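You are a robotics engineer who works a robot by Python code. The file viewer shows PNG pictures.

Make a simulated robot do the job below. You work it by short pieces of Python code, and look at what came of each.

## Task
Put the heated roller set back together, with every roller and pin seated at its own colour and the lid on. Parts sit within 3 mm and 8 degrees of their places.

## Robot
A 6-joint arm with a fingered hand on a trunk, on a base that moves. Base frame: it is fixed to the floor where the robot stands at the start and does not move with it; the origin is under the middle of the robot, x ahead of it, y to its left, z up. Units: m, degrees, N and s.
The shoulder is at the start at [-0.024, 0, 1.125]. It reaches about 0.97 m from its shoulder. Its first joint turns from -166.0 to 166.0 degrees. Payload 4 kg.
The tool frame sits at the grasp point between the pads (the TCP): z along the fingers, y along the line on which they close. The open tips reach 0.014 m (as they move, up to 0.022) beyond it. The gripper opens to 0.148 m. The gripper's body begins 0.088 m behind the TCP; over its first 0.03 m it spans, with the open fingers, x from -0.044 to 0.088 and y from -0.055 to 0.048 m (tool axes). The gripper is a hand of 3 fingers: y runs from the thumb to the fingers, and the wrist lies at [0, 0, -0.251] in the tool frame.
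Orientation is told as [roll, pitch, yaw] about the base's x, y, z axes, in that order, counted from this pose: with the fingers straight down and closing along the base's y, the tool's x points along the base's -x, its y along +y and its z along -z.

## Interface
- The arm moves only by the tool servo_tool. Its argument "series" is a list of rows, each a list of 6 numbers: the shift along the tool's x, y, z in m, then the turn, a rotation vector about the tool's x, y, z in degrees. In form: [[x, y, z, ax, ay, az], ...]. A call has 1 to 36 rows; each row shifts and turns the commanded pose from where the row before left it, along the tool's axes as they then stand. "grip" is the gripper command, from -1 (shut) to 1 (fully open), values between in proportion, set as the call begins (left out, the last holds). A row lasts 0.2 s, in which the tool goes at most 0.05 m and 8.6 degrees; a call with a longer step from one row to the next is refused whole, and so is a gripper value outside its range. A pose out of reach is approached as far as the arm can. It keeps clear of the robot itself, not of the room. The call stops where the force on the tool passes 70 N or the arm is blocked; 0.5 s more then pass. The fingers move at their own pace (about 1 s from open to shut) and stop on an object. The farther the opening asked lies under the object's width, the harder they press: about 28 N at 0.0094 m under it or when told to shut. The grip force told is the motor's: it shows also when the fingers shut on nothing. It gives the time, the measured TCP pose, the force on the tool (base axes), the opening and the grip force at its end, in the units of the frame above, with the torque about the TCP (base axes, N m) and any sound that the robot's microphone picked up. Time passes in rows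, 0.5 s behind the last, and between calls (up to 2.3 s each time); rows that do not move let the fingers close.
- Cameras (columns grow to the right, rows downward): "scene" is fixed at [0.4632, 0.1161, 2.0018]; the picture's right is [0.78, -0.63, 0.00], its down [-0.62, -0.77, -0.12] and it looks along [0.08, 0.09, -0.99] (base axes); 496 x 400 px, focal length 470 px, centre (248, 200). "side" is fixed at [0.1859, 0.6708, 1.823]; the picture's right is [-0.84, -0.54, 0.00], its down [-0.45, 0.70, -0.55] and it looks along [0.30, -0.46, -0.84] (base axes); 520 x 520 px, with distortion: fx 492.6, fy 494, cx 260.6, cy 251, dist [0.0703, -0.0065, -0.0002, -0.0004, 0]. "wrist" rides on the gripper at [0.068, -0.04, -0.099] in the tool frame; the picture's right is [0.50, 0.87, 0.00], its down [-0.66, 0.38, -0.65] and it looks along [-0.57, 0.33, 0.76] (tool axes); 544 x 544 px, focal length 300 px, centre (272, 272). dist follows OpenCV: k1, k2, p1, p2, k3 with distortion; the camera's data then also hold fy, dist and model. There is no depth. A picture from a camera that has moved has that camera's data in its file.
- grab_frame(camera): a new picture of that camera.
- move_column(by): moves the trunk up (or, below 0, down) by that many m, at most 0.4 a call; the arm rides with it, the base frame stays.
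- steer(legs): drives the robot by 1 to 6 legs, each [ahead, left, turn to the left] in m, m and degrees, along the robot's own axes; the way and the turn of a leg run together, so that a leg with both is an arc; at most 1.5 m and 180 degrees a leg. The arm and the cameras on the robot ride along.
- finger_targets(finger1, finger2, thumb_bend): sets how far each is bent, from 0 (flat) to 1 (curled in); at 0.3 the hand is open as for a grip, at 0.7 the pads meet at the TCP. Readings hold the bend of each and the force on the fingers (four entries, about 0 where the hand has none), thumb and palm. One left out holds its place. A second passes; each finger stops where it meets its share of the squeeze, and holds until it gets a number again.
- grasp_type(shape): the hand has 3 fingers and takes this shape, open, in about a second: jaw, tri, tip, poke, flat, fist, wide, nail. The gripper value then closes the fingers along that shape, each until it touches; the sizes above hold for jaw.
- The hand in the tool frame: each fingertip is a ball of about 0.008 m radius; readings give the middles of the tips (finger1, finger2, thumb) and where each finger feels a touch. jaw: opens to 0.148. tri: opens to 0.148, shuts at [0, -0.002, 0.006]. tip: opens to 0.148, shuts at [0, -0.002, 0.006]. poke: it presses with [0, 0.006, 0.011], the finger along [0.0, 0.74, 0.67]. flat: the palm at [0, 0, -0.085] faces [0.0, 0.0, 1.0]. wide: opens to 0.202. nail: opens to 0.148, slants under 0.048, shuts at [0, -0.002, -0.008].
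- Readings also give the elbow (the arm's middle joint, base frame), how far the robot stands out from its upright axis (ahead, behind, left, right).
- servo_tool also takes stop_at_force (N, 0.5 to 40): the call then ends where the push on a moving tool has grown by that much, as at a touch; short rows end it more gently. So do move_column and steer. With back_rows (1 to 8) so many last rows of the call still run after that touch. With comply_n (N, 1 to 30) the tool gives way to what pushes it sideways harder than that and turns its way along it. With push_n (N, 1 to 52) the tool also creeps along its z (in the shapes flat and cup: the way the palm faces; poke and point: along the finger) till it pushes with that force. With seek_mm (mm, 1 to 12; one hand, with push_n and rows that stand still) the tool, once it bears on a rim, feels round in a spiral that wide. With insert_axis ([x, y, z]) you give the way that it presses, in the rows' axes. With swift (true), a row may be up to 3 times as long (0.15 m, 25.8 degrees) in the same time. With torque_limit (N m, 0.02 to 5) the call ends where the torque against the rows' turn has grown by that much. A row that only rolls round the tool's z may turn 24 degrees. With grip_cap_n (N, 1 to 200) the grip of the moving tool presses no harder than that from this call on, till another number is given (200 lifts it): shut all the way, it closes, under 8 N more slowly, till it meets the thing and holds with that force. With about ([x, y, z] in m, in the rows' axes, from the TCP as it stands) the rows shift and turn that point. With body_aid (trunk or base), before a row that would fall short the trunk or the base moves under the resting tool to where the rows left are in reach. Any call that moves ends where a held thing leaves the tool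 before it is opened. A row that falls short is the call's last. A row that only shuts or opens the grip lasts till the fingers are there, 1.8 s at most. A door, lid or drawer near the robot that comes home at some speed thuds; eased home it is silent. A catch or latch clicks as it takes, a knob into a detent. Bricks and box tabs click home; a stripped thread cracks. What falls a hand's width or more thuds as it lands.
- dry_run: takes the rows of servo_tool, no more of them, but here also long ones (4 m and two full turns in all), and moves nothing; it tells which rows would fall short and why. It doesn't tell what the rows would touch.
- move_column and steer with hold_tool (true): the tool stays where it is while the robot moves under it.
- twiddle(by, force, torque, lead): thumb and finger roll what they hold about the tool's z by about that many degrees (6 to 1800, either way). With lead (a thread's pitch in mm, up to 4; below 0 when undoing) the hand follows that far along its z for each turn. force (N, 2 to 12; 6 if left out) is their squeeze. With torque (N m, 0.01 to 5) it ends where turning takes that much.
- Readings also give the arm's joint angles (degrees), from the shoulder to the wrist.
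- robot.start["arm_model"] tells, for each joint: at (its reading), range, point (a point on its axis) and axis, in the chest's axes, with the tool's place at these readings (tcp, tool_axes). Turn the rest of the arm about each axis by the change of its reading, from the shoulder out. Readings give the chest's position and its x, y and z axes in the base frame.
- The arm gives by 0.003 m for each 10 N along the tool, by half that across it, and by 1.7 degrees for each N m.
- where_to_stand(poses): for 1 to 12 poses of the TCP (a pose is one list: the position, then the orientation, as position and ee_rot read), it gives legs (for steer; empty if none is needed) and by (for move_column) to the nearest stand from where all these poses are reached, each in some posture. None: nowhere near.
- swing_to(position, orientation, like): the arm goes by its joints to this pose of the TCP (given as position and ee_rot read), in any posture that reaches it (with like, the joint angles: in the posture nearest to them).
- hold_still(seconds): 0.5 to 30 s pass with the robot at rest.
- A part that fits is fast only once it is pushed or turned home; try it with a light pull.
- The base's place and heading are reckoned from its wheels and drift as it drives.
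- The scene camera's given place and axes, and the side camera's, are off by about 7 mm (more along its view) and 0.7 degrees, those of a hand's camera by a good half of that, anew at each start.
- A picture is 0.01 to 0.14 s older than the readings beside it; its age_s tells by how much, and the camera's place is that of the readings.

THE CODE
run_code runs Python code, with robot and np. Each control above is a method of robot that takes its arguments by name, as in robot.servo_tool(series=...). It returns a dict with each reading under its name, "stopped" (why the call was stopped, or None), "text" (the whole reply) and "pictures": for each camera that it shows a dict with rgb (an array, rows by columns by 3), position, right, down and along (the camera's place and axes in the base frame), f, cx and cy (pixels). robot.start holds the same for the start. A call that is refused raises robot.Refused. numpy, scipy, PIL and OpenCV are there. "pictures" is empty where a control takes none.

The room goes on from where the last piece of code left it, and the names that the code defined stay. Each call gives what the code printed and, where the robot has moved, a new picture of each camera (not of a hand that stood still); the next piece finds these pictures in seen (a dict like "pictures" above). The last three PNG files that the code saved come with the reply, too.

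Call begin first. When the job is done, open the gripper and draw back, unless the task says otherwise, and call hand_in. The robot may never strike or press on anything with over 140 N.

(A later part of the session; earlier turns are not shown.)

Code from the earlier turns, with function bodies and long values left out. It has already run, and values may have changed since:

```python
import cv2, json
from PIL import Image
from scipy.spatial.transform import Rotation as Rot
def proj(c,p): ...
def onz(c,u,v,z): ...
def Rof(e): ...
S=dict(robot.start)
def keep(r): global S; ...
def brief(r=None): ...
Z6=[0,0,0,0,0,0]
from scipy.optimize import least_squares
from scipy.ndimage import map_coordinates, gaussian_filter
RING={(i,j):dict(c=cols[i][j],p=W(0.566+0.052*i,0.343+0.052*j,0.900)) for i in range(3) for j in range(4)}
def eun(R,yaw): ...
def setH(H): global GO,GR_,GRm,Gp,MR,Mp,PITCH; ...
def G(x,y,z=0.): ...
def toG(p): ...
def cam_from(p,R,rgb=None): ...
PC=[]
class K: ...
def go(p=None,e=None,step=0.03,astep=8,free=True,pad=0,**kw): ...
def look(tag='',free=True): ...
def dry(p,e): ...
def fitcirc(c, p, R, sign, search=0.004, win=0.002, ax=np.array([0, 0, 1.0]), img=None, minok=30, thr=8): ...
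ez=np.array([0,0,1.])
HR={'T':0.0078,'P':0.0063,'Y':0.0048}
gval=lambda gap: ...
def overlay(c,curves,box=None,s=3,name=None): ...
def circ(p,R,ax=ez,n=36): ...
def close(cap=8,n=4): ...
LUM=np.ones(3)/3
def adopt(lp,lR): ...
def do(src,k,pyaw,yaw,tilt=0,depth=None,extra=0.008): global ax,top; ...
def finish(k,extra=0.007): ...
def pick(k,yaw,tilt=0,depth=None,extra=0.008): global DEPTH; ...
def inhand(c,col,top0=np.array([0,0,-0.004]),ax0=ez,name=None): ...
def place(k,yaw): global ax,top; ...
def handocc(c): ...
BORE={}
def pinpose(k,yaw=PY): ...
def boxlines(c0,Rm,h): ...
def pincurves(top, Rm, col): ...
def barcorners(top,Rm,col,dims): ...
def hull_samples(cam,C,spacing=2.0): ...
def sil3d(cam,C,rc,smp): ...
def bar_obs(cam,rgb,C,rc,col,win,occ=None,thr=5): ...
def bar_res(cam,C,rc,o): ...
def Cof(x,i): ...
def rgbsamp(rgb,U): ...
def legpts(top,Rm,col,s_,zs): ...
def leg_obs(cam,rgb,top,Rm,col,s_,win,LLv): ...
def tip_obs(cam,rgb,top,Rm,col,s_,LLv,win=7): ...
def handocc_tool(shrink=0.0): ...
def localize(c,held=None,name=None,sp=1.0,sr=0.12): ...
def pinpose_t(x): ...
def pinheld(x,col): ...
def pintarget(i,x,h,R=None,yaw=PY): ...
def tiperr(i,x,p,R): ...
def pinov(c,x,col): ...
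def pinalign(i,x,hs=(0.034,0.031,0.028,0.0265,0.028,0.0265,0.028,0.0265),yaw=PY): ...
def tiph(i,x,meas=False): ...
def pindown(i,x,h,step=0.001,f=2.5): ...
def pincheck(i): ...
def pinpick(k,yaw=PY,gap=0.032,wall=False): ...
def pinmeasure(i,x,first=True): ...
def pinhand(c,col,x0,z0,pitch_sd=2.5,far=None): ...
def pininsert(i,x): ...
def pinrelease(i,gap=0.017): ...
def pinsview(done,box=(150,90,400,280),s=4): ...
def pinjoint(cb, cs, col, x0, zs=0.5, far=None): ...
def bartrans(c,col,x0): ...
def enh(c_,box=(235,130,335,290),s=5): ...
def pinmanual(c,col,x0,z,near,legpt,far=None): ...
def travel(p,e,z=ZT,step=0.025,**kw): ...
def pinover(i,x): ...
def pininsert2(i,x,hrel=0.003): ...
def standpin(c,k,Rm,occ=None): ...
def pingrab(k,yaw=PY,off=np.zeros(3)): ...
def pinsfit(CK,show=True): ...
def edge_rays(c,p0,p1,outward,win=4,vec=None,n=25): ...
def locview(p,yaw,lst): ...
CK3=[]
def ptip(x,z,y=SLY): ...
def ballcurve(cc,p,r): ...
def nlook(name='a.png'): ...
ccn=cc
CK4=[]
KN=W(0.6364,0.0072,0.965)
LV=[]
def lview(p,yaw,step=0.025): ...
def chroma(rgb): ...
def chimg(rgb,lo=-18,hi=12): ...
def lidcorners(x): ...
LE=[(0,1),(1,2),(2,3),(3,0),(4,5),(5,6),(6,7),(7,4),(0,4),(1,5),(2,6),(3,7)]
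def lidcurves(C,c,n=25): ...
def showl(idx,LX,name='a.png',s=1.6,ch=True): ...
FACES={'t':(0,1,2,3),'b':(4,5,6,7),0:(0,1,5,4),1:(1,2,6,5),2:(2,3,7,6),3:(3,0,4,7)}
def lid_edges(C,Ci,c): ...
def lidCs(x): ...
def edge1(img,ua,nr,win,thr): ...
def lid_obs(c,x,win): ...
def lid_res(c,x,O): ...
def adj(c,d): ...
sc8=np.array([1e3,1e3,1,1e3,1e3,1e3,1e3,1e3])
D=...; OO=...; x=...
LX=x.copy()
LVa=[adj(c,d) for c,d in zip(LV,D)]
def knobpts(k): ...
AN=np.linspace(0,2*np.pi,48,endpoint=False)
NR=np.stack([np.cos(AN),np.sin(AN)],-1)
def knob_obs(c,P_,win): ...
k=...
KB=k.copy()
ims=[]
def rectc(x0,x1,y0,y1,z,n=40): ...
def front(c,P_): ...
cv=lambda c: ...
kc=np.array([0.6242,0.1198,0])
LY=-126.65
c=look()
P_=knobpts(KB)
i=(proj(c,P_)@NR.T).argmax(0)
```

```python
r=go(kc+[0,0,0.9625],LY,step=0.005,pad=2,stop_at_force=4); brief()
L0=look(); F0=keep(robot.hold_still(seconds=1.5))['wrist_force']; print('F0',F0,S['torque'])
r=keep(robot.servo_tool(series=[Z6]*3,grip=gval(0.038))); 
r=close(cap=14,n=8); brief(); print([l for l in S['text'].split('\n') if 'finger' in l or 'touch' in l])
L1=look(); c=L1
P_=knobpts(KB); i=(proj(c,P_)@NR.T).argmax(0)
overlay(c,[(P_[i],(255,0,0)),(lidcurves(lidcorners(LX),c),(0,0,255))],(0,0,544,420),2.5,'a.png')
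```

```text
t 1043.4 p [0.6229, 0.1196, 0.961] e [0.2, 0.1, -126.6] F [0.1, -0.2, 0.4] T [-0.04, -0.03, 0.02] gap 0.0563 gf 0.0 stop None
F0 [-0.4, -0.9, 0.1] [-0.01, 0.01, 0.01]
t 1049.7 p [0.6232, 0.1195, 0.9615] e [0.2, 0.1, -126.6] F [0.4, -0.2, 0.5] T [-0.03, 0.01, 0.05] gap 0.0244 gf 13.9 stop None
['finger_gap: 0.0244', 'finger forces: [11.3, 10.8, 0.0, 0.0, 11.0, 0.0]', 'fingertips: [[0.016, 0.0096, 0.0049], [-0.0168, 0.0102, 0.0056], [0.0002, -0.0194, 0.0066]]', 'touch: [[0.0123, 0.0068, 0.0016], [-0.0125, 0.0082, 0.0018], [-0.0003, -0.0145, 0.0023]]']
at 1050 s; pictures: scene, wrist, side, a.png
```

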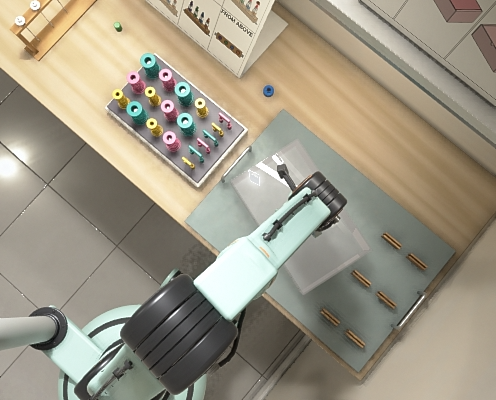

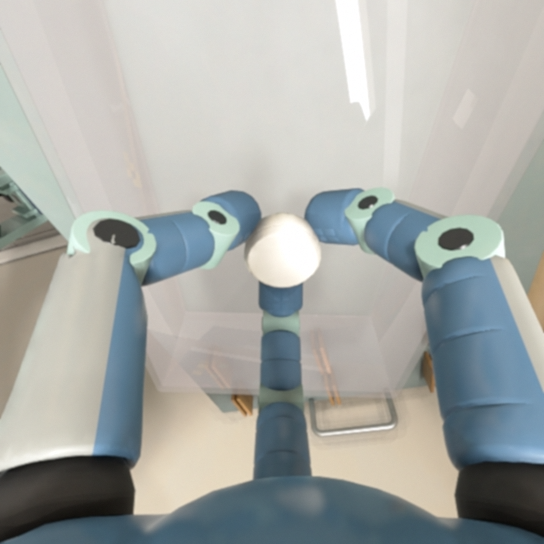

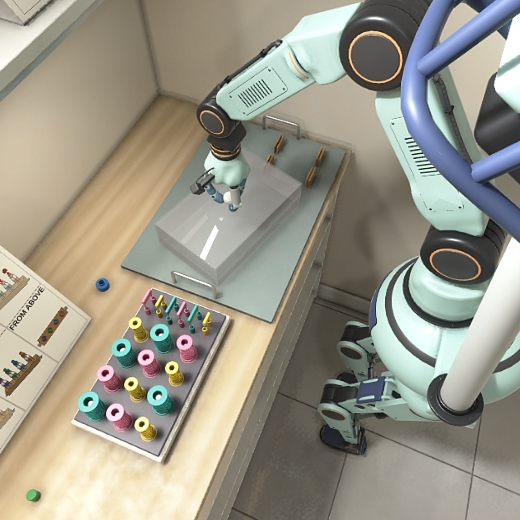

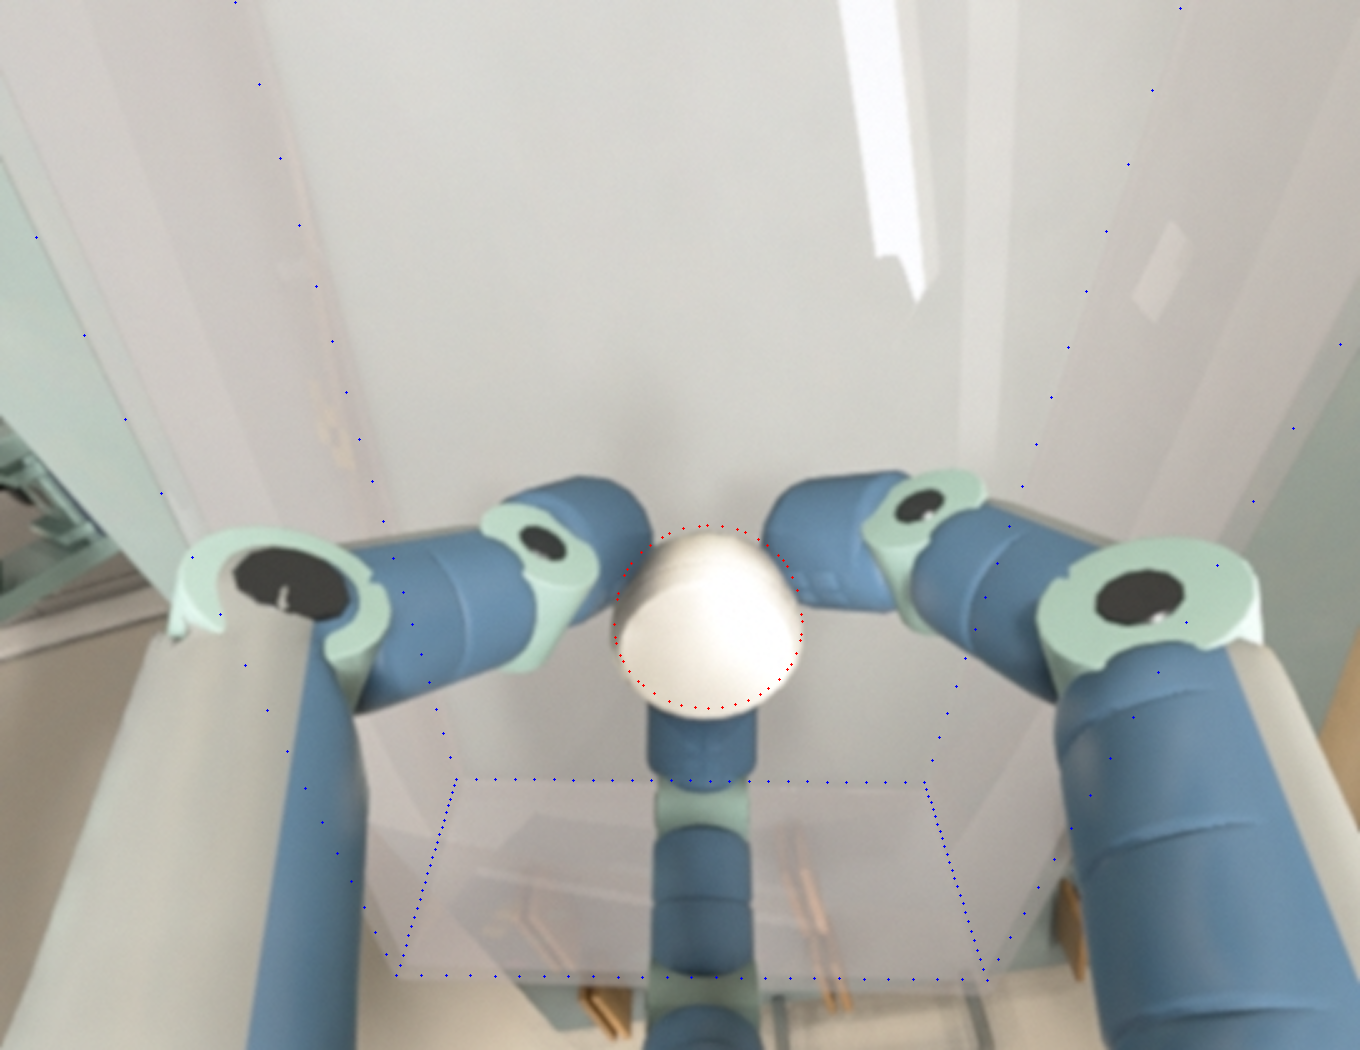

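```python
r=go(K.p+ez*0.025,K.e,step=0.004,pad=3); brief()
r=keep(robot.hold_still(seconds=2)); brief(); print([l for l in S['text'].split('\n') if 'finger' in l or 'touch' in l])
L2=look()
# lid frame: origin on the axis at the top face, x = short axis
HW,HL,HT,WT=LX[3],LX[4],LX[5]-LX[6],LX[7]
CO=lidcorners([0,0,0,HW,HL,0,-HT]); CI=lidcorners([0,0,0,HW-WT,HL-WT,0,-HT]); KP=knobpts(np.r_[0,0,KB[2]-LX[5],KB[3:]])
def lidCs(x): return CO@x[1].T+x[0],CI@x[1].T+x[0]
def lid_obs2(c,x,win,gate=True):
    C,Ci=lidCs(x); ch=c.setdefault('ch',chroma(c['rgb'])); O=[]; occ=handocc(c)
    for kind,i,j in lid_edges(C,Ci,c):
        CC=C if kind=='o' else Ci; s=np.linspace(0.02,0.98,70); A=CC[i]+(CC[j]-CC[i])*s[:,None]
        m=(A-c['position'])@c['along']>0.05
        if m.sum()<2: continue
        A,s=A[m],s[m]; ua=proj(c,A); tg=proj(c,A+(CC[j]-CC[i])*0.001)-ua; tg/=np.linalg.norm(tg,axis=1)[:,None]; nr=np.stack([tg[:,1],-tg[:,0]],-1)
        inn=(C.mean(0) if kind=='o' else Ci[4:].mean(0)); sg=-np.sign(((proj(c,A+(inn-A)*0.01)-ua)*nr).sum(1)); nr*=sg[:,None]
        if kind=='i': nr=-nr
        t,ok,v0,v1=edge1(ch,ua,nr,win,1.2 if kind=='o' else 0.4)
        ok&=((ua>4)&(ua<540)).all(1)&(v0>-3)&(v0<15)&((v1>-17)&(v1<-4) if kind=='o' else (v1>-4)&(v1<8))
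        if ok.sum()>2: O.append((kind,i,j,s[ok],(ua+t[:,None]*nr)[ok],nr[ok]))
    return O
def lidpose(c,x0,wins=(8,5,4,4),name=None):
    z=np.zeros(6); X=lambda z:(x0[0]+z[:3]/1000,Rot.from_rotvec(z[3:]/57.3).as_matrix()@x0[1])
    for win in wins:
        x=X(z); O=lid_obs2(c,x,win); ko=knob_obs(c,KP@x[1].T+x[0],min(win,5))
        f=lambda z:np.r_[0.4*lid_res(c,X(z),O),0.5*((proj(c,KP@X(z)[1].T+X(z)[0])@NR.T).max(0)-ko[0])[ko[1]],0.03*z]
        s=least_squares(f,z,loss='soft_l1',f_scale=0.25); z=s.x
    x=X(z); sd=np.sqrt(np.diag(np.linalg.inv(s.jac.T@s.jac)))*0.25
    print('lid d',z.round(2),'sd',sd.round(2),[(k,i,j,len(s_)) for k,i,j,s_,_,_ in O],'res',np.median(np.abs(s.fun)).round(2))
    if name:
        cc=dict(c); cc['rgb']=chimg(c['rgb']); P_=KP@x[1].T+x[0]; i=(proj(c,P_)@NR.T).argmax(0); C,Ci=lidCs(x)
        overlay(cc,[(P_[i],(255,0,0)),(lidcurves(C,c,40),(0,0,255)),(lidcurves(Ci,c,40),(255,0,0))],(0,0,544,420),2.5,name)
    return x
def inhand(c,x): return c['tR'].T@(x[0]-c['tp']),c['tR'].T@x[1]
def ofhand(p,R,h): return p+R@h[0],R@h[1]
def hstr(h):
    R=Rof([0,0,-120])@h[1]; return (Rof([0,0,-120])@h[0]*1000).round(2),Rot.from_matrix(R).as_euler('xyz',degrees=True).round(2)
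xT=(np.array([LX[0],LX[1],LX[5]]),Rot.from_euler('z',LX[2],degrees=True).as_matrix())
x0=lidpose(L0,xT); print(hstr(inhand(L0,x0)))
x1=lidpose(L1,x0); h1=inhand(L1,x1); print(hstr(h1))
x2=lidpose(L2,ofhand(L2['tp'],L2['tR'],h1),name='a.png'); h2=inhand(L2,x2); print(hstr(h2))
```

```text
t 1052.4 p [0.6244, 0.1212, 0.9874] e [0.2, 0.1, -126.6] F [0.2, -0.8, -2.5] T [0.0, 0.0, 0.0] gap 0.0244 gf 14.1 stop None
t 1054.4 p [0.6243, 0.1212, 0.9873] e [0.2, 0.1, -126.6] F [-0.2, -0.3, -1.8] T [0.02, 0.02, 0.02] gap 0.0242 gf 13.7 stop None
['finger_gap: 0.0242', 'finger forces: [10.5, 10.4, 0.0, 0.1, 11.3, 0.0]', 'fingertips: [[0.0172, 0.0087, 0.0047], [-0.0168, 0.0102, 0.0056], [0.0002, -0.0194, 0.0066]]', 'touch: [[0.0128, 0.007, 0.0027], [-0.0128, 0.0078, 0.0018], [0.0004, -0.0141, 0.0027]]']
lid d [-0.32  0.23 -0.43  0.    0.16  0.  ] sd [0.06 0.1  0.07 0.03 0.04 0.04] [('o', 0, 1, 26), ('o', 1, 2, 12), ('o', 2, 3, 10), ('i', 4, 5, 37), ('i', 5, 6, 53), ('i', 6, 7, 37)] res 0.14
(array([ -0.08,   0.12, -17.31]), array([ 0.02,  0.24, -0.03]))
lid d [ 0.54 -0.91  2.26 -0.36 -1.15  0.08] sd [0.06 0.1  0.07 0.04 0.04 0.05] [('o', 0, 1, 15), ('o', 1, 2, 8), ('o', 2, 3, 14), ('i', 4, 5, 37), ('i', 5, 6, 54), ('i', 6, 7, 38)] res 0.18
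(array([  0.57,  -0.72, -15.05]), array([-0.21, -0.94,  0.06]))
lid d [ 0.07 -0.17 -0.21 -0.26  0.62  0.7 ] sd [0.07 0.12 0.08 0.04 0.04 0.06] [('o', 0, 1, 8), ('o', 2, 3, 10), ('i', 4, 5, 38), ('i', 5, 6, 54), ('i', 6, 7, 39)] res 0.19
(array([  0.65,  -0.88, -15.25]), array([-0.53, -0.35,  0.77]))
at 1054 s; pictures: scene, wrist, side, a.png
```

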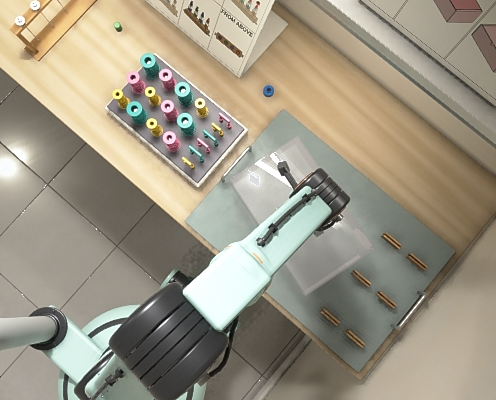

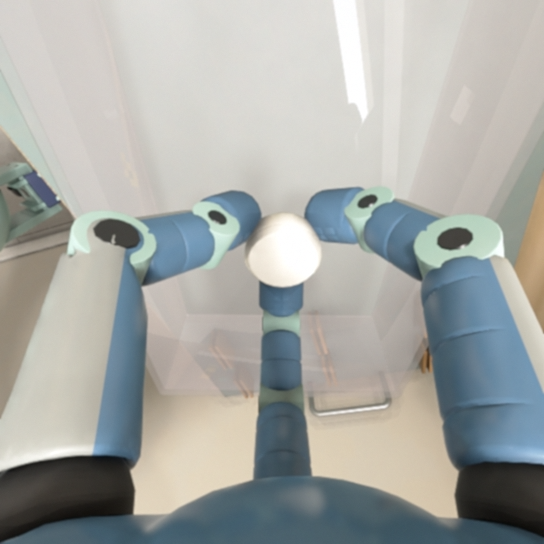

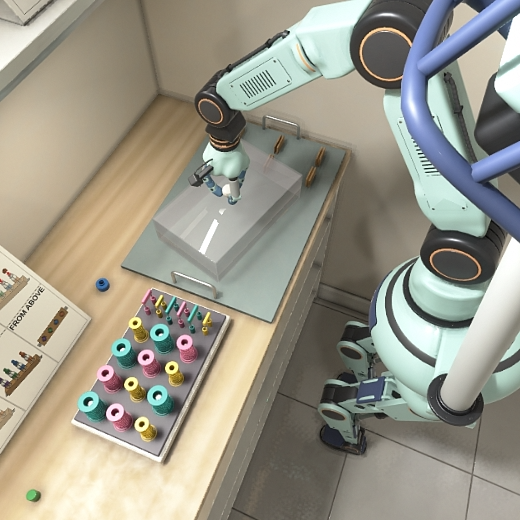

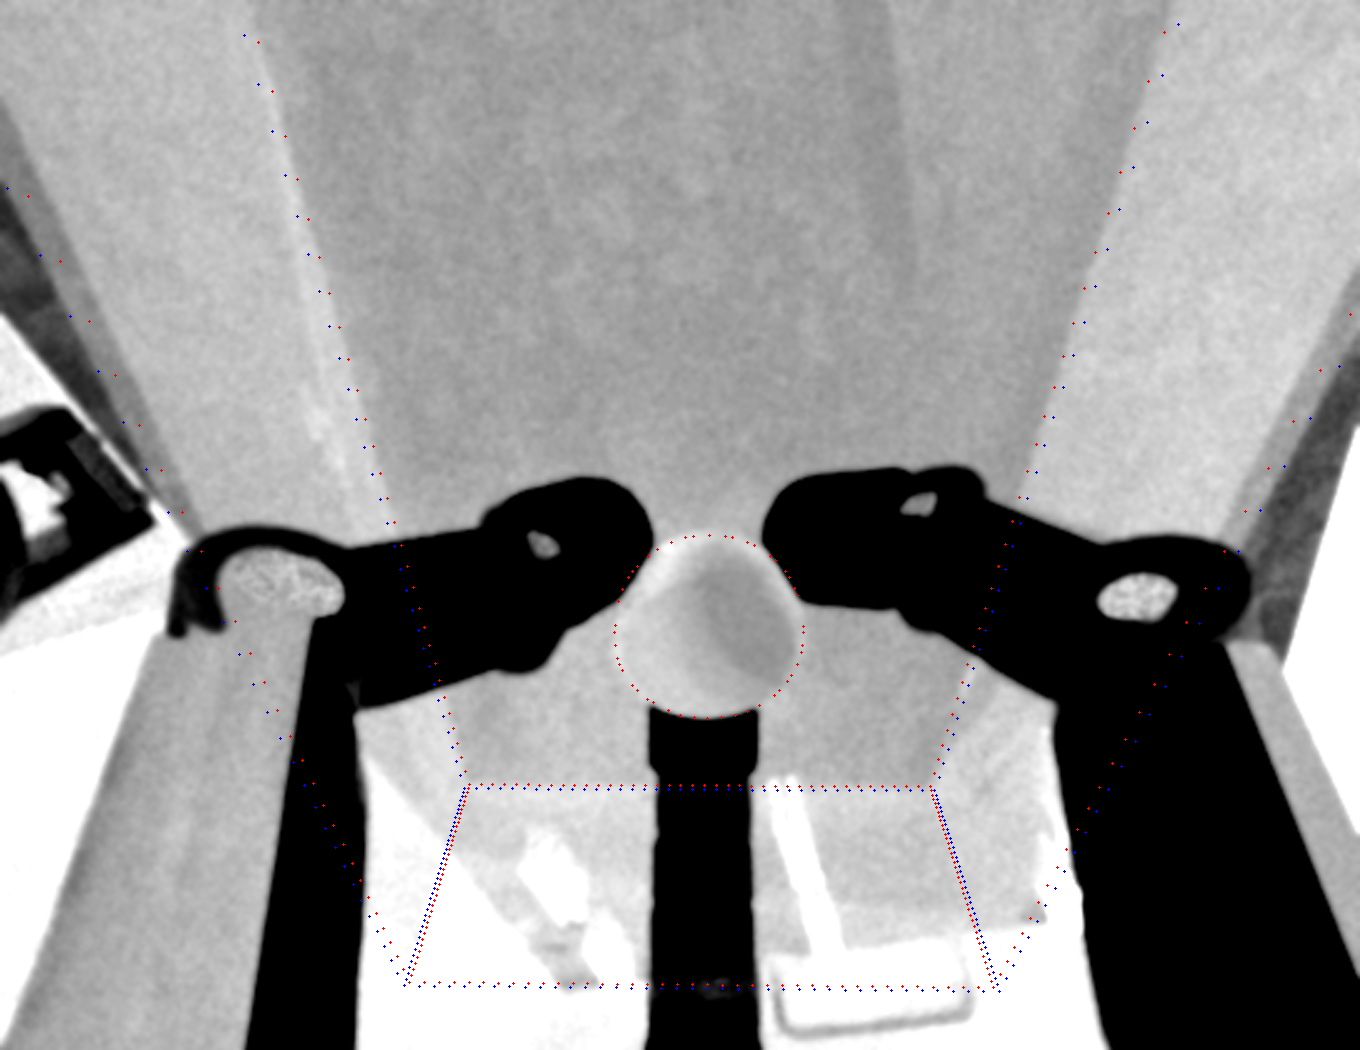

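```python
r=go([K.p[0],K.p[1],1.078],K.e,step=0.008,pad=1,stop_at_force=6); brief()
r=go(K.p,[0,0,-110.0],astep=1.5,pad=4); brief()
L3=look(); x3=lidpose(L3,ofhand(L3['tp'],L3['tR'],h2),name='a.png'); h3=inhand(L3,x3); print(hstr(h3))
print(dry(G(0,-0.0385,1.078-GO[2]),-110))
```

```text
t 1058.8 p [0.6253, 0.1195, 1.0789] e [0.1, 0.1, -126.6] F [0.7, 0.4, -3.2] T [-0.01, -0.04, 0.01] gap 0.0242 gf 14.3 stop None
t 1062.6 p [0.6249, 0.119, 1.0788] e [0.0, 0.0, -110.5] F [0.3, 0.2, -2.4] T [0.0, 0.02, -0.03] gap 0.0239 gf 14.0 stop None
lid d [ 0.27 -0.48 -0.25  0.08 -0.27 -0.01] sd [0.08 0.14 0.13 0.04 0.04 0.08] [('i', 4, 5, 39), ('i', 5, 6, 45), ('i', 6, 7, 28)] res 0.19
(array([  0.84,  -1.4 , -15.5 ]), array([-0.5 , -0.63,  0.75]))
every row is in reach
fingertips at the last pose, as now bent (base frame): [[0.563, 0.504, 1.072], [0.553, 0.473, 1.072], [0.531, 0.499, 1.071]]
at 1063 s; pictures: scene, wrist, side, a.png
```

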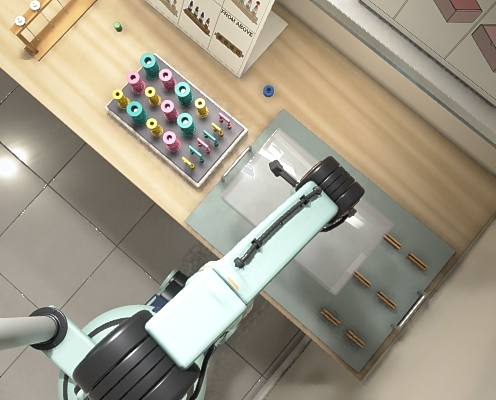

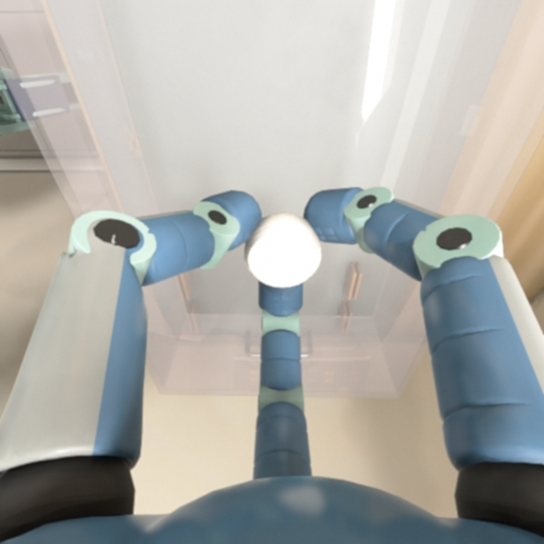

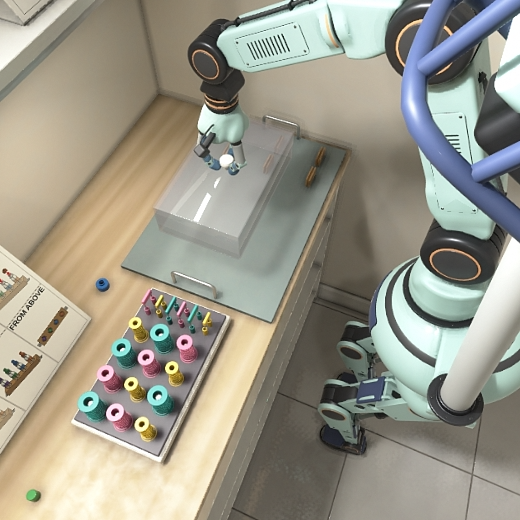

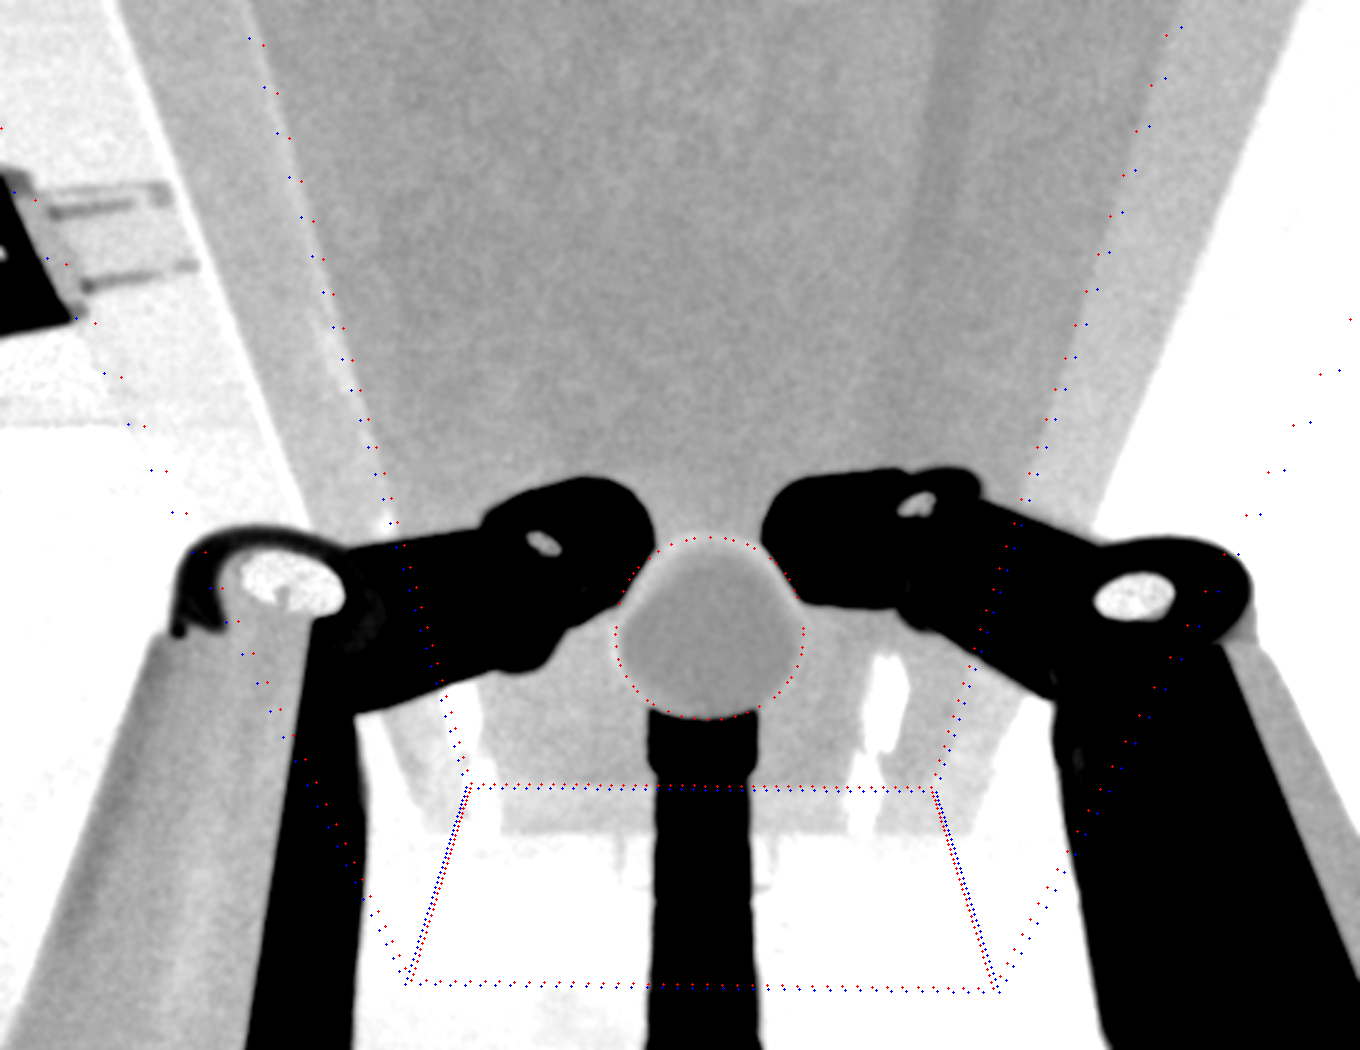

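```python
DC=(0.0,-0.0385)
def toolfor(h,zb,dx=0,dy=0):
    # tool pose that puts the lid level over the deck, its rim zb over the deck top
    R=GR_@h[1].T; return G(DC[0]+dx,DC[1]+dy,zb+HT)-R@h[0],eun(R,-110)
hh=((h2[0]+h3[0])/2,Rot.from_matrix([h2[1],h3[1]]).mean().as_matrix())
p,e=toolfor(hh,0.095); print(p,e)
r=go(p,e,step=0.011,astep=1,pad=4); brief()
L4=look(); c=L4
x4=ofhand(c['tp'],c['tR'],hh); C,Ci=lidCs(x4)
def deckcv(c): return [(front(c,rectc(-0.0865,0.0865,-0.184,0.107,0,80)),(0,160,0))]+[(circ(p,0.006,n=16),(0,0,0)) for p in BORE.values()]
overlay(c,[(lidcurves(C,c,40),(0,0,255)),(lidcurves(Ci,c,40),(255,0,0))]+deckcv(c),(0,0,544,420),2.8,'a.png')
```

```text
[0.54952336 0.49287208 1.07791429] [  -0.6859415     0.19410709 -110.04687093]
t 1071.6 p [0.5495, 0.4925, 1.0784] e [-0.9, 0.2, -109.8] F [0.5, -0.5, -2.6] T [0.0, 0.0, 0.01] gap 0.0239 gf 14.2 stop None
at 1072 s; pictures: scene, wrist, side, a.png
```

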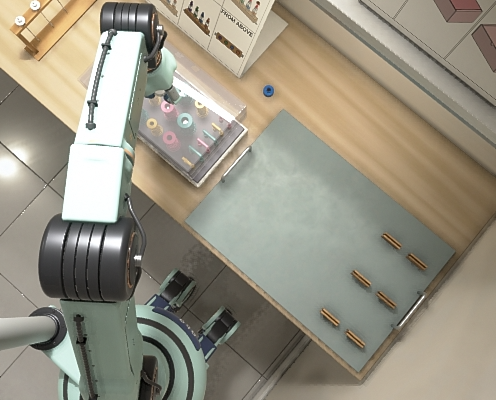

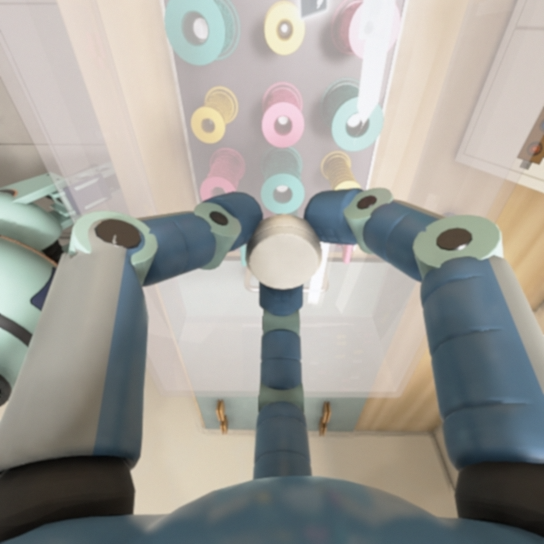

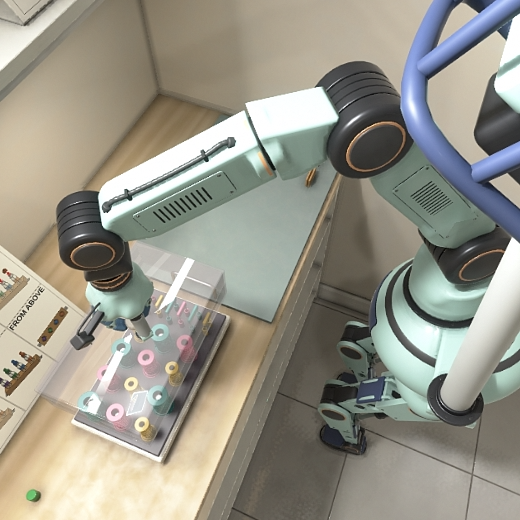

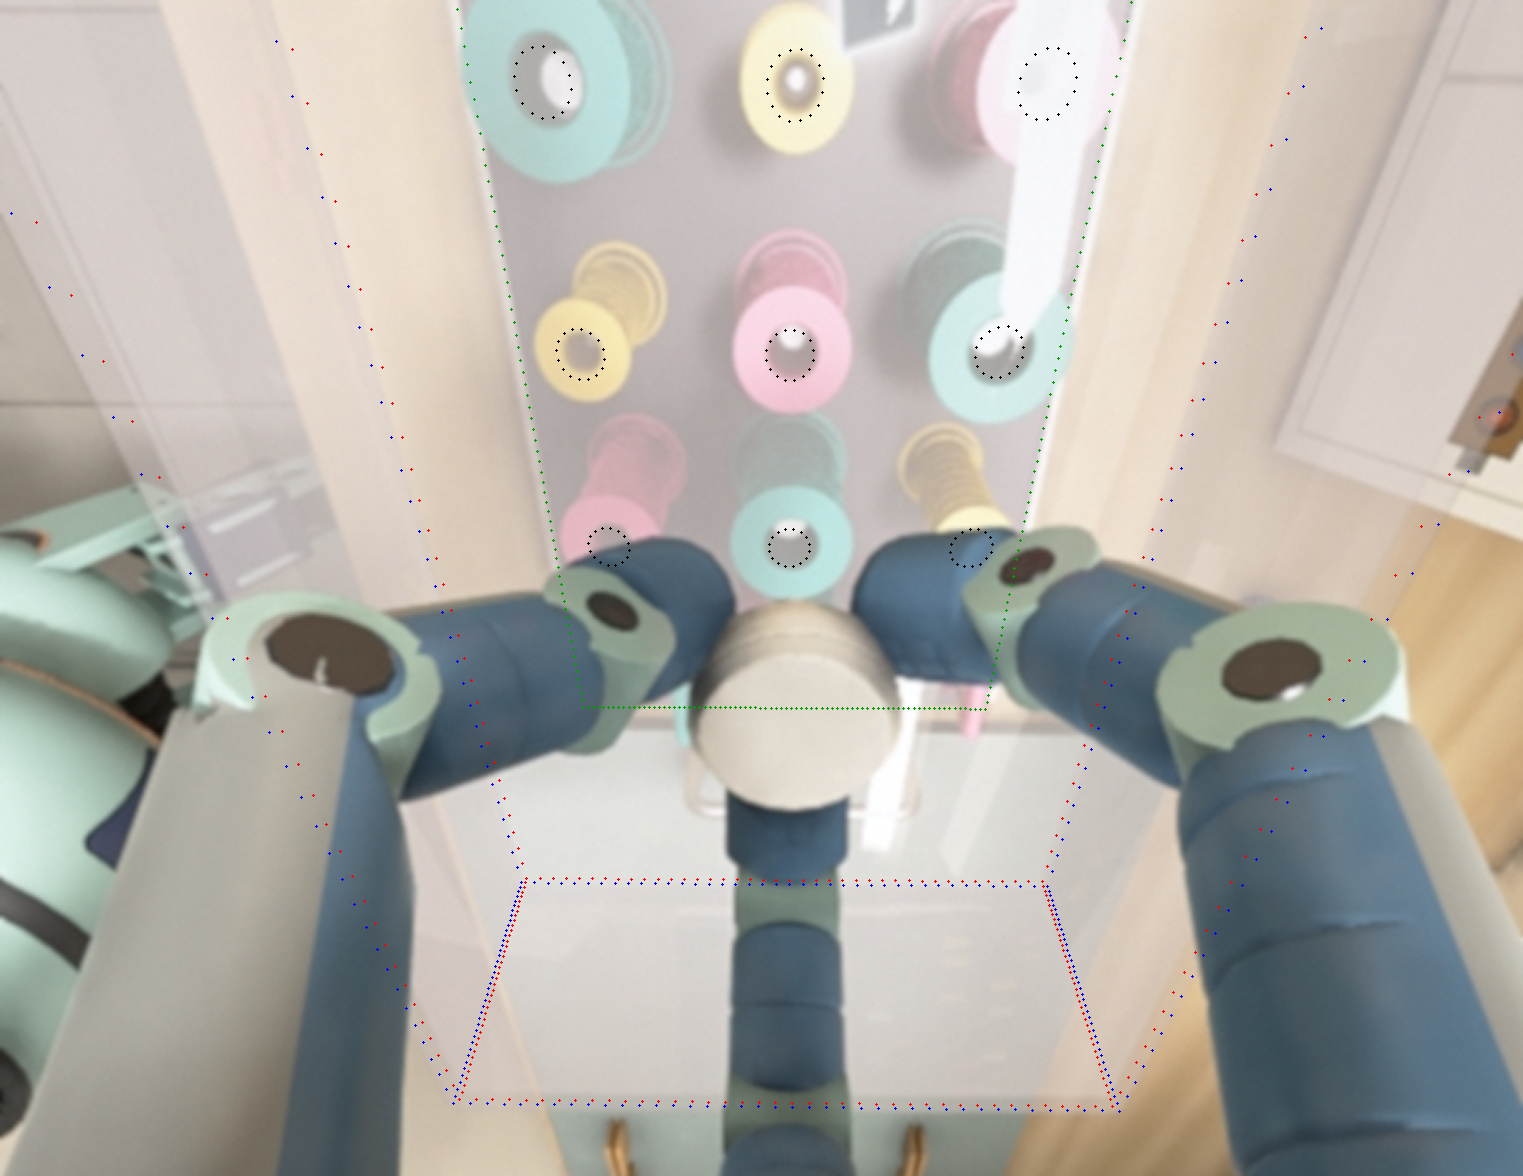

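```python
def bg(rgb):
    g=gaussian_filter(rgb.astype(float),(0.7,0.7,0)); return (g[...,2]-g[...,1])/(g.mean(-1)+10)*200
def handmask(c):
    g=gaussian_filter(c['rgb'].astype(float),(0.7,0.7,0)); return g
def lid_obs3(c,x,win):
    C,Ci=lidCs(x); ch=c.setdefault('bg',bg(c['rgb'])); O=[]
    for kind,i,j in lid_edges(C,Ci,c):
        CC=C if kind=='o' else Ci; s=np.linspace(0.02,0.98,90); A=CC[i]+(CC[j]-CC[i])*s[:,None]
        m=(A-c['position'])@c['along']>0.05
        if m.sum()<2: continue
        A,s=A[m],s[m]; ua=proj(c,A); tg=proj(c,A+(CC[j]-CC[i])*0.001)-ua; tg/=np.linalg.norm(tg,axis=1)[:,None]; nr=np.stack([tg[:,1],-tg[:,0]],-1)
        inn=(C.mean(0) if kind=='o' else Ci[4:].mean(0)); sg=-np.sign(((proj(c,A+(inn-A)*0.01)-ua)*nr).sum(1)); nr*=sg[:,None]
        if kind=='i': nr=-nr
        t,ok,v0,v1=edge1(ch,ua,nr,win,0.35)
        ok&=((ua>4)&(ua<540)).all(1); ui=np.clip(ua.astype(int),0,543); ok&=~HM[ui[:,1],ui[:,0]]
        if ok.sum()>2: O.append((kind,i,j,s[ok],(ua+t[:,None]*nr)[ok],nr[ok]))
    return O
# hand mask: drawn by hand from the picture
HM=np.zeros((544,544),np.uint8)
cv2.fillPoly(HM,[np.array([(0,400),(62,240),(75,208),(140,210),(195,198),(235,184),(262,200),(305,200),(330,183),(395,183),(442,210),(505,212),(544,330),(544,544),(440,544),(440,440),(418,290),(360,255),(325,255),(308,290),(315,544),(248,544),(254,290),(240,255),(215,275),(150,292),(152,350),(138,544),(0,544)])],1)
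HM=cv2.dilate(HM,np.ones((9,9)))>0
def lidpose3(c,x0,wins=(5,4,3.5,3.5),name=None,pri=0.1):
    z=np.zeros(6); X=lambda z:(x0[0]+z[:3]/1000,Rot.from_rotvec(z[3:]/57.3).as_matrix()@x0[1])
    for win in wins:
        x=X(z); O=lid_obs3(c,x,win); ko=knob_obs(c,KP@x[1].T+x[0],min(win,3))
        f=lambda z:np.r_[0.4*lid_res(c,X(z),O),0.5*((proj(c,KP@X(z)[1].T+X(z)[0])@NR.T).max(0)-ko[0])[ko[1]],np.tile(pri*z,4)]
        s=least_squares(f,z,loss='cauchy',f_scale=0.3); z=s.x
    x=X(z)
    print('lid d',z.round(2),[(k,i,j,len(s_)) for k,i,j,s_,_,_ in O],'res',np.median(np.abs(s.fun)).round(2))
    if name:
        cc=dict(c); cc['rgb']=np.repeat((np.clip((c['bg']+22)/30,0,1)*255).astype(np.uint8)[...,None],3,-1); C,Ci=lidCs(x)
        overlay(cc,[(lidcurves(C,c,40),(0,0,255)),(lidcurves(Ci,c,40),(255,0,0))],(0,0,544,420),2.8,name)
    return x
for c in (L2,L3): print(hstr(inhand(c,lidpose3(c,ofhand(c['tp'],c['tR'],hh)))))
x4=lidpose3(L4,x4,name='a.png'); h4=inhand(L4,x4); print(hstr(h4))
def loc_lid(c,name=None):
    # tool pose from roller tops and the deck's long edges, seen through the lid
    z=np.zeros(6); cam=lambda z:adj(c,z)
    for it in range(3):
        cc=cam(z); A_=[];U_=[];N_=[]; nb=0
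        for k,p in BORE.items():
            col=RING[k]['c']
            if (p-cc['position'])@cc['along']<0.04: continue
            u=proj(cc,circ(p,HR[col]+0.002,n=8)).astype(int)
            if u.min()<2 or u.max()>542 or HM[u[:,1],u[:,0]].any(): continue
            f=fitcirc(cc,p,HR[col],1,search=0,minok=40,thr=6,win=0.0015)
            if f and f[3]<0.2 and abs(f[1]-HR[col])<0.0008:
                nb+=1; u=proj(cc,f[0]); A_.append(np.tile(p,(8,1)));U_.append(np.tile(u,(8,1)));N_.append(np.tile(np.eye(2),(4,1)))
        for sx in (-1,1):
            P0,P1=G(sx*0.0865,-0.12,0),G(sx*0.0865,0.04,0); u,ok=edge_rays(cc,P0,P1,sx*GR_[:,0],3,-LUM*2)
            ui=np.clip(u.astype(int),0,543); ok&=~HM[ui[:,1],ui[:,0]]; A=P0+(P1-P0)*np.linspace(0.08,0.92,25)[:,None]
            tg=np.diff(proj(cc,np.array([P0,P1])),axis=0)[0]; tg/=np.linalg.norm(tg)
            A_.append(A[ok]);U_.append(u[ok]);N_.append(np.tile([0.6*tg[1],-0.6*tg[0]],(ok.sum(),1)))
        A_,U_,N_=map(np.vstack,(A_,U_,N_))
        s=least_squares(lambda z:np.r_[((proj(cam(z),A_)-U_)*N_).sum(1),np.tile(0.25*z/[1,1,1,.1,.1,.1],8)],z,loss='soft_l1',f_scale=0.3); z=s.x
    print('loc',z.round(2),'bores',nb,'n',len(A_),'res',np.median(np.abs(s.fun[:-48])).round(2))
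    return c['tp']+z[:3]/1000,Rot.from_rotvec(z[3:]/57.3).as_matrix()@c['tR']
def liderr(p,R,h):
    x=ofhand(p,R,h); b=toG(x[0]-x[1][:,2]*HT); e=Rot.from_matrix(GR_.T@x[1]).as_euler('xyz',degrees=True)
    print('rim centre off (mm)',((b-[*DC,0])*1000).round(2),'roll,pitch,yaw',e.round(2)); return b-[*DC,0],e
lp,lR=loc_lid(L4); liderr(lp,lR,h4); liderr(K.p,Rof(K.e),h4);
```

```text
lid d [-0.23  0.61  0.37 -0.22  0.06 -0.03] [('o', 0, 1, 24), ('o', 1, 2, 63), ('o', 2, 3, 18), ('i', 4, 5, 11), ('i', 5, 6, 47), ('i', 6, 7, 12)] res 0.16
(array([  0.45,  -0.55, -15.01]), array([-0.75, -0.45,  0.74]))
lid d [-0.43  0.54  0.82 -0.06 -0.33 -0.11] [('o', 0, 1, 24), ('o', 1, 2, 63), ('o', 2, 3, 18), ('i', 4, 5, 13), ('i', 5, 6, 48), ('i', 6, 7, 17)] res 0.15
(array([  0.42,  -0.53, -14.56]), array([-0.64, -0.8 ,  0.65]))
lid d [-0.3   0.39  1.2  -0.26  0.34  0.07] [('o', 0, 1, 24), ('o', 1, 2, 60), ('o', 2, 3, 18), ('i', 4, 5, 30), ('i', 5, 6, 18), ('i', 6, 7, 33)] res 0.13
(array([  0.51,  -0.69, -14.19]), array([-0.71, -0.11,  0.83]))
loc [-0.42 -0.44  0.42 -0.    0.01  0.02] bores 5 n 80 res 0.14
rim centre off (mm) [-1.85 -0.62 97.12] roll,pitch,yaw [-0.15  0.47  0.17]
rim centre off (mm) [-1.34 -0.27 96.7 ] roll,pitch,yaw [-0.15  0.46  0.14]
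at 1072 s; pictures: a.png
```

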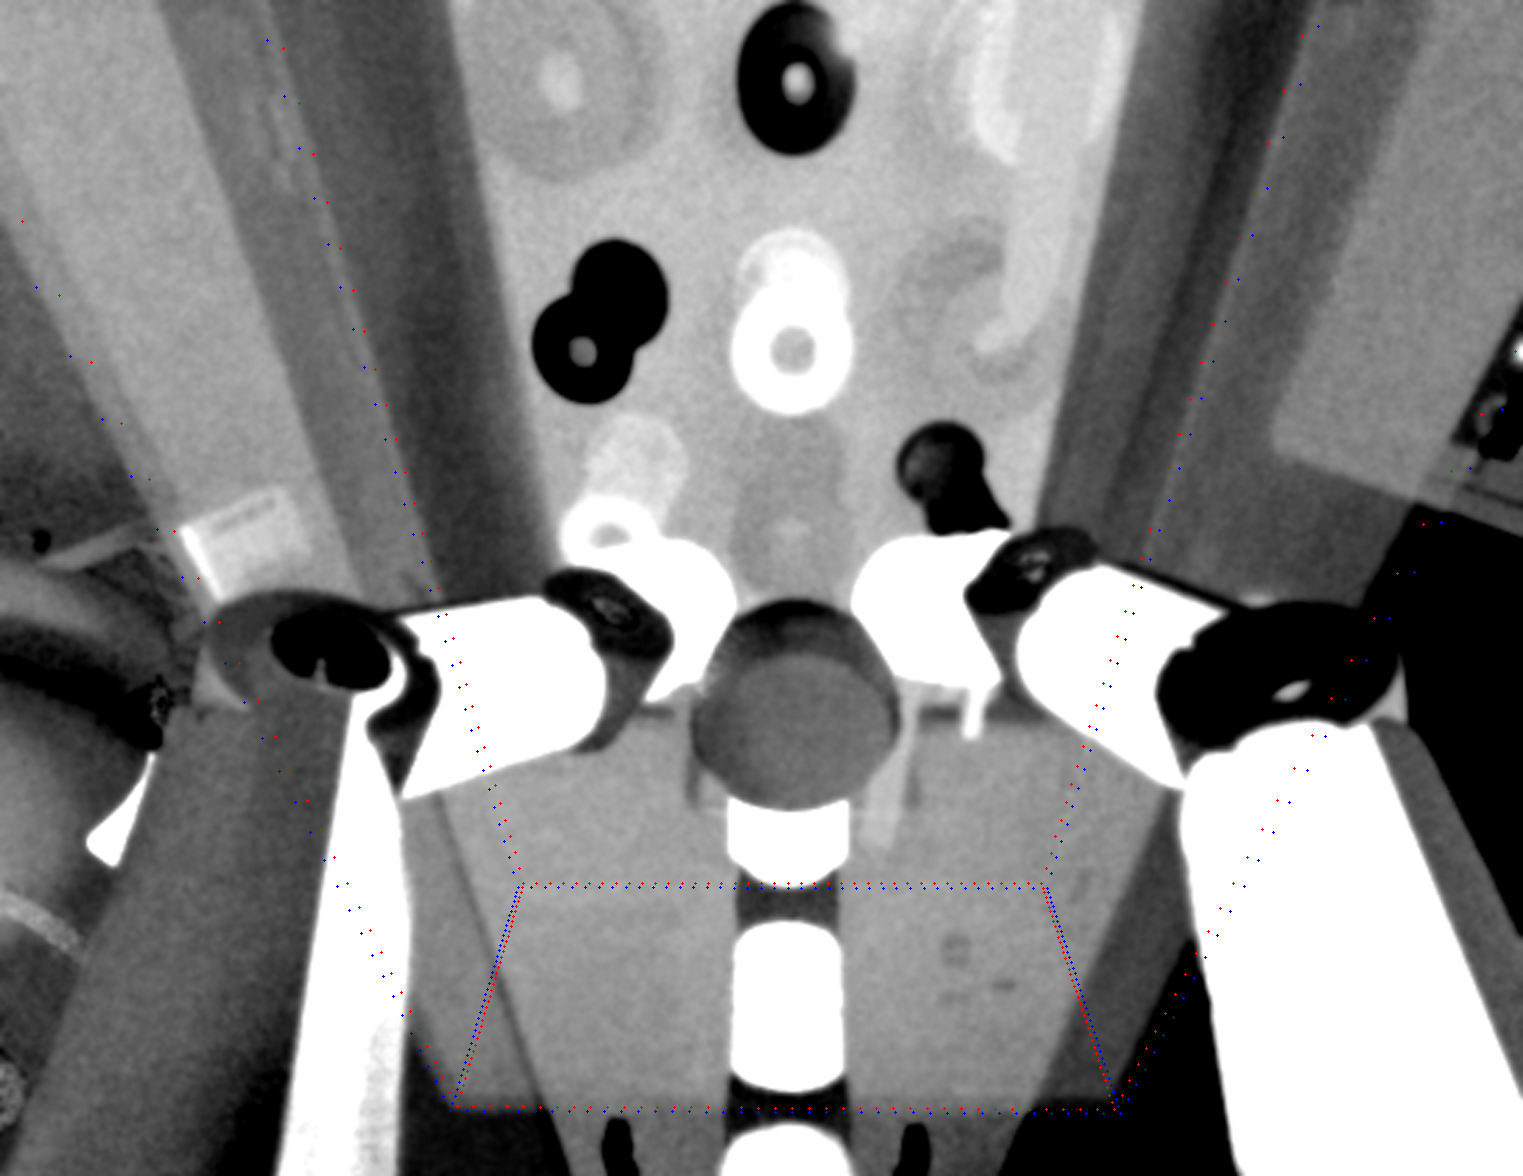

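```python
def hmean(*hs): return np.mean([h[0] for h in hs],0),Rot.from_matrix([h[1] for h in hs]).mean().as_matrix()
hm=hmean(hh,h4); adopt(lp,lR)
p,e=toolfor(hm,0.075); r=go(p,e,step=0.006,stop_at_force=4)
p,e=toolfor(hm,0.006); r=go(p,e,step=0.005,pad=4,stop_at_force=3); brief()
L5=look(); c=L5
x5=lidpose3(c,ofhand(c['tp'],c['tR'],hm),name='b.png'); h5=inhand(c,x5); print(hstr(h5))
lp,lR=loc_lid(c); liderr(lp,lR,h5); liderr(lp,lR,hm); liderr(K.p,Rof(K.e),h5)
cc=cam_from(lp,lR,c['rgb']); C,Ci=lidCs(ofhand(lp,lR,h5))
overlay(cc,[(lidcurves(C,cc,40),(0,0,255)),(lidcurves(Ci,cc,40),(255,0,0))]+deckcv(cc),(60,0,500,400),3.4,'a.png')
```

```text
t 1078.1 p [0.5487, 0.4929, 0.9894] e [-0.6, 0.5, -109.9] F [-0.9, -0.5, -2.6] T [0.03, 0.02, 0.04] gap 0.0235 gf 13.6 stop None
lid d [-0.02  0.77  0.87  0.3   0.18  0.73] [('o', 0, 1, 22), ('o', 1, 2, 60), ('o', 2, 3, 19), ('i', 4, 5, 21), ('i', 5, 6, 42), ('i', 6, 7, 33)] res 0.19
(array([  0.73,  -0.14, -13.92]), array([-0.29, -0.17,  1.52]))
loc [-1.32  0.72  0.5   0.02  0.02  0.03] bores 4 n 52 res 0.1
rim centre off (mm) [-1.62  2.58  7.65] roll,pitch,yaw [0.46 0.13 0.88]
rim centre off (mm) [-1.57  1.36  6.78] roll,pitch,yaw [0.14 0.01 0.15]
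rim centre off (mm) [-0.44  1.59  7.15] roll,pitch,yaw [0.44 0.12 0.85]
at 1078 s; pictures: scene, wrist, side, b.png, a.png
```

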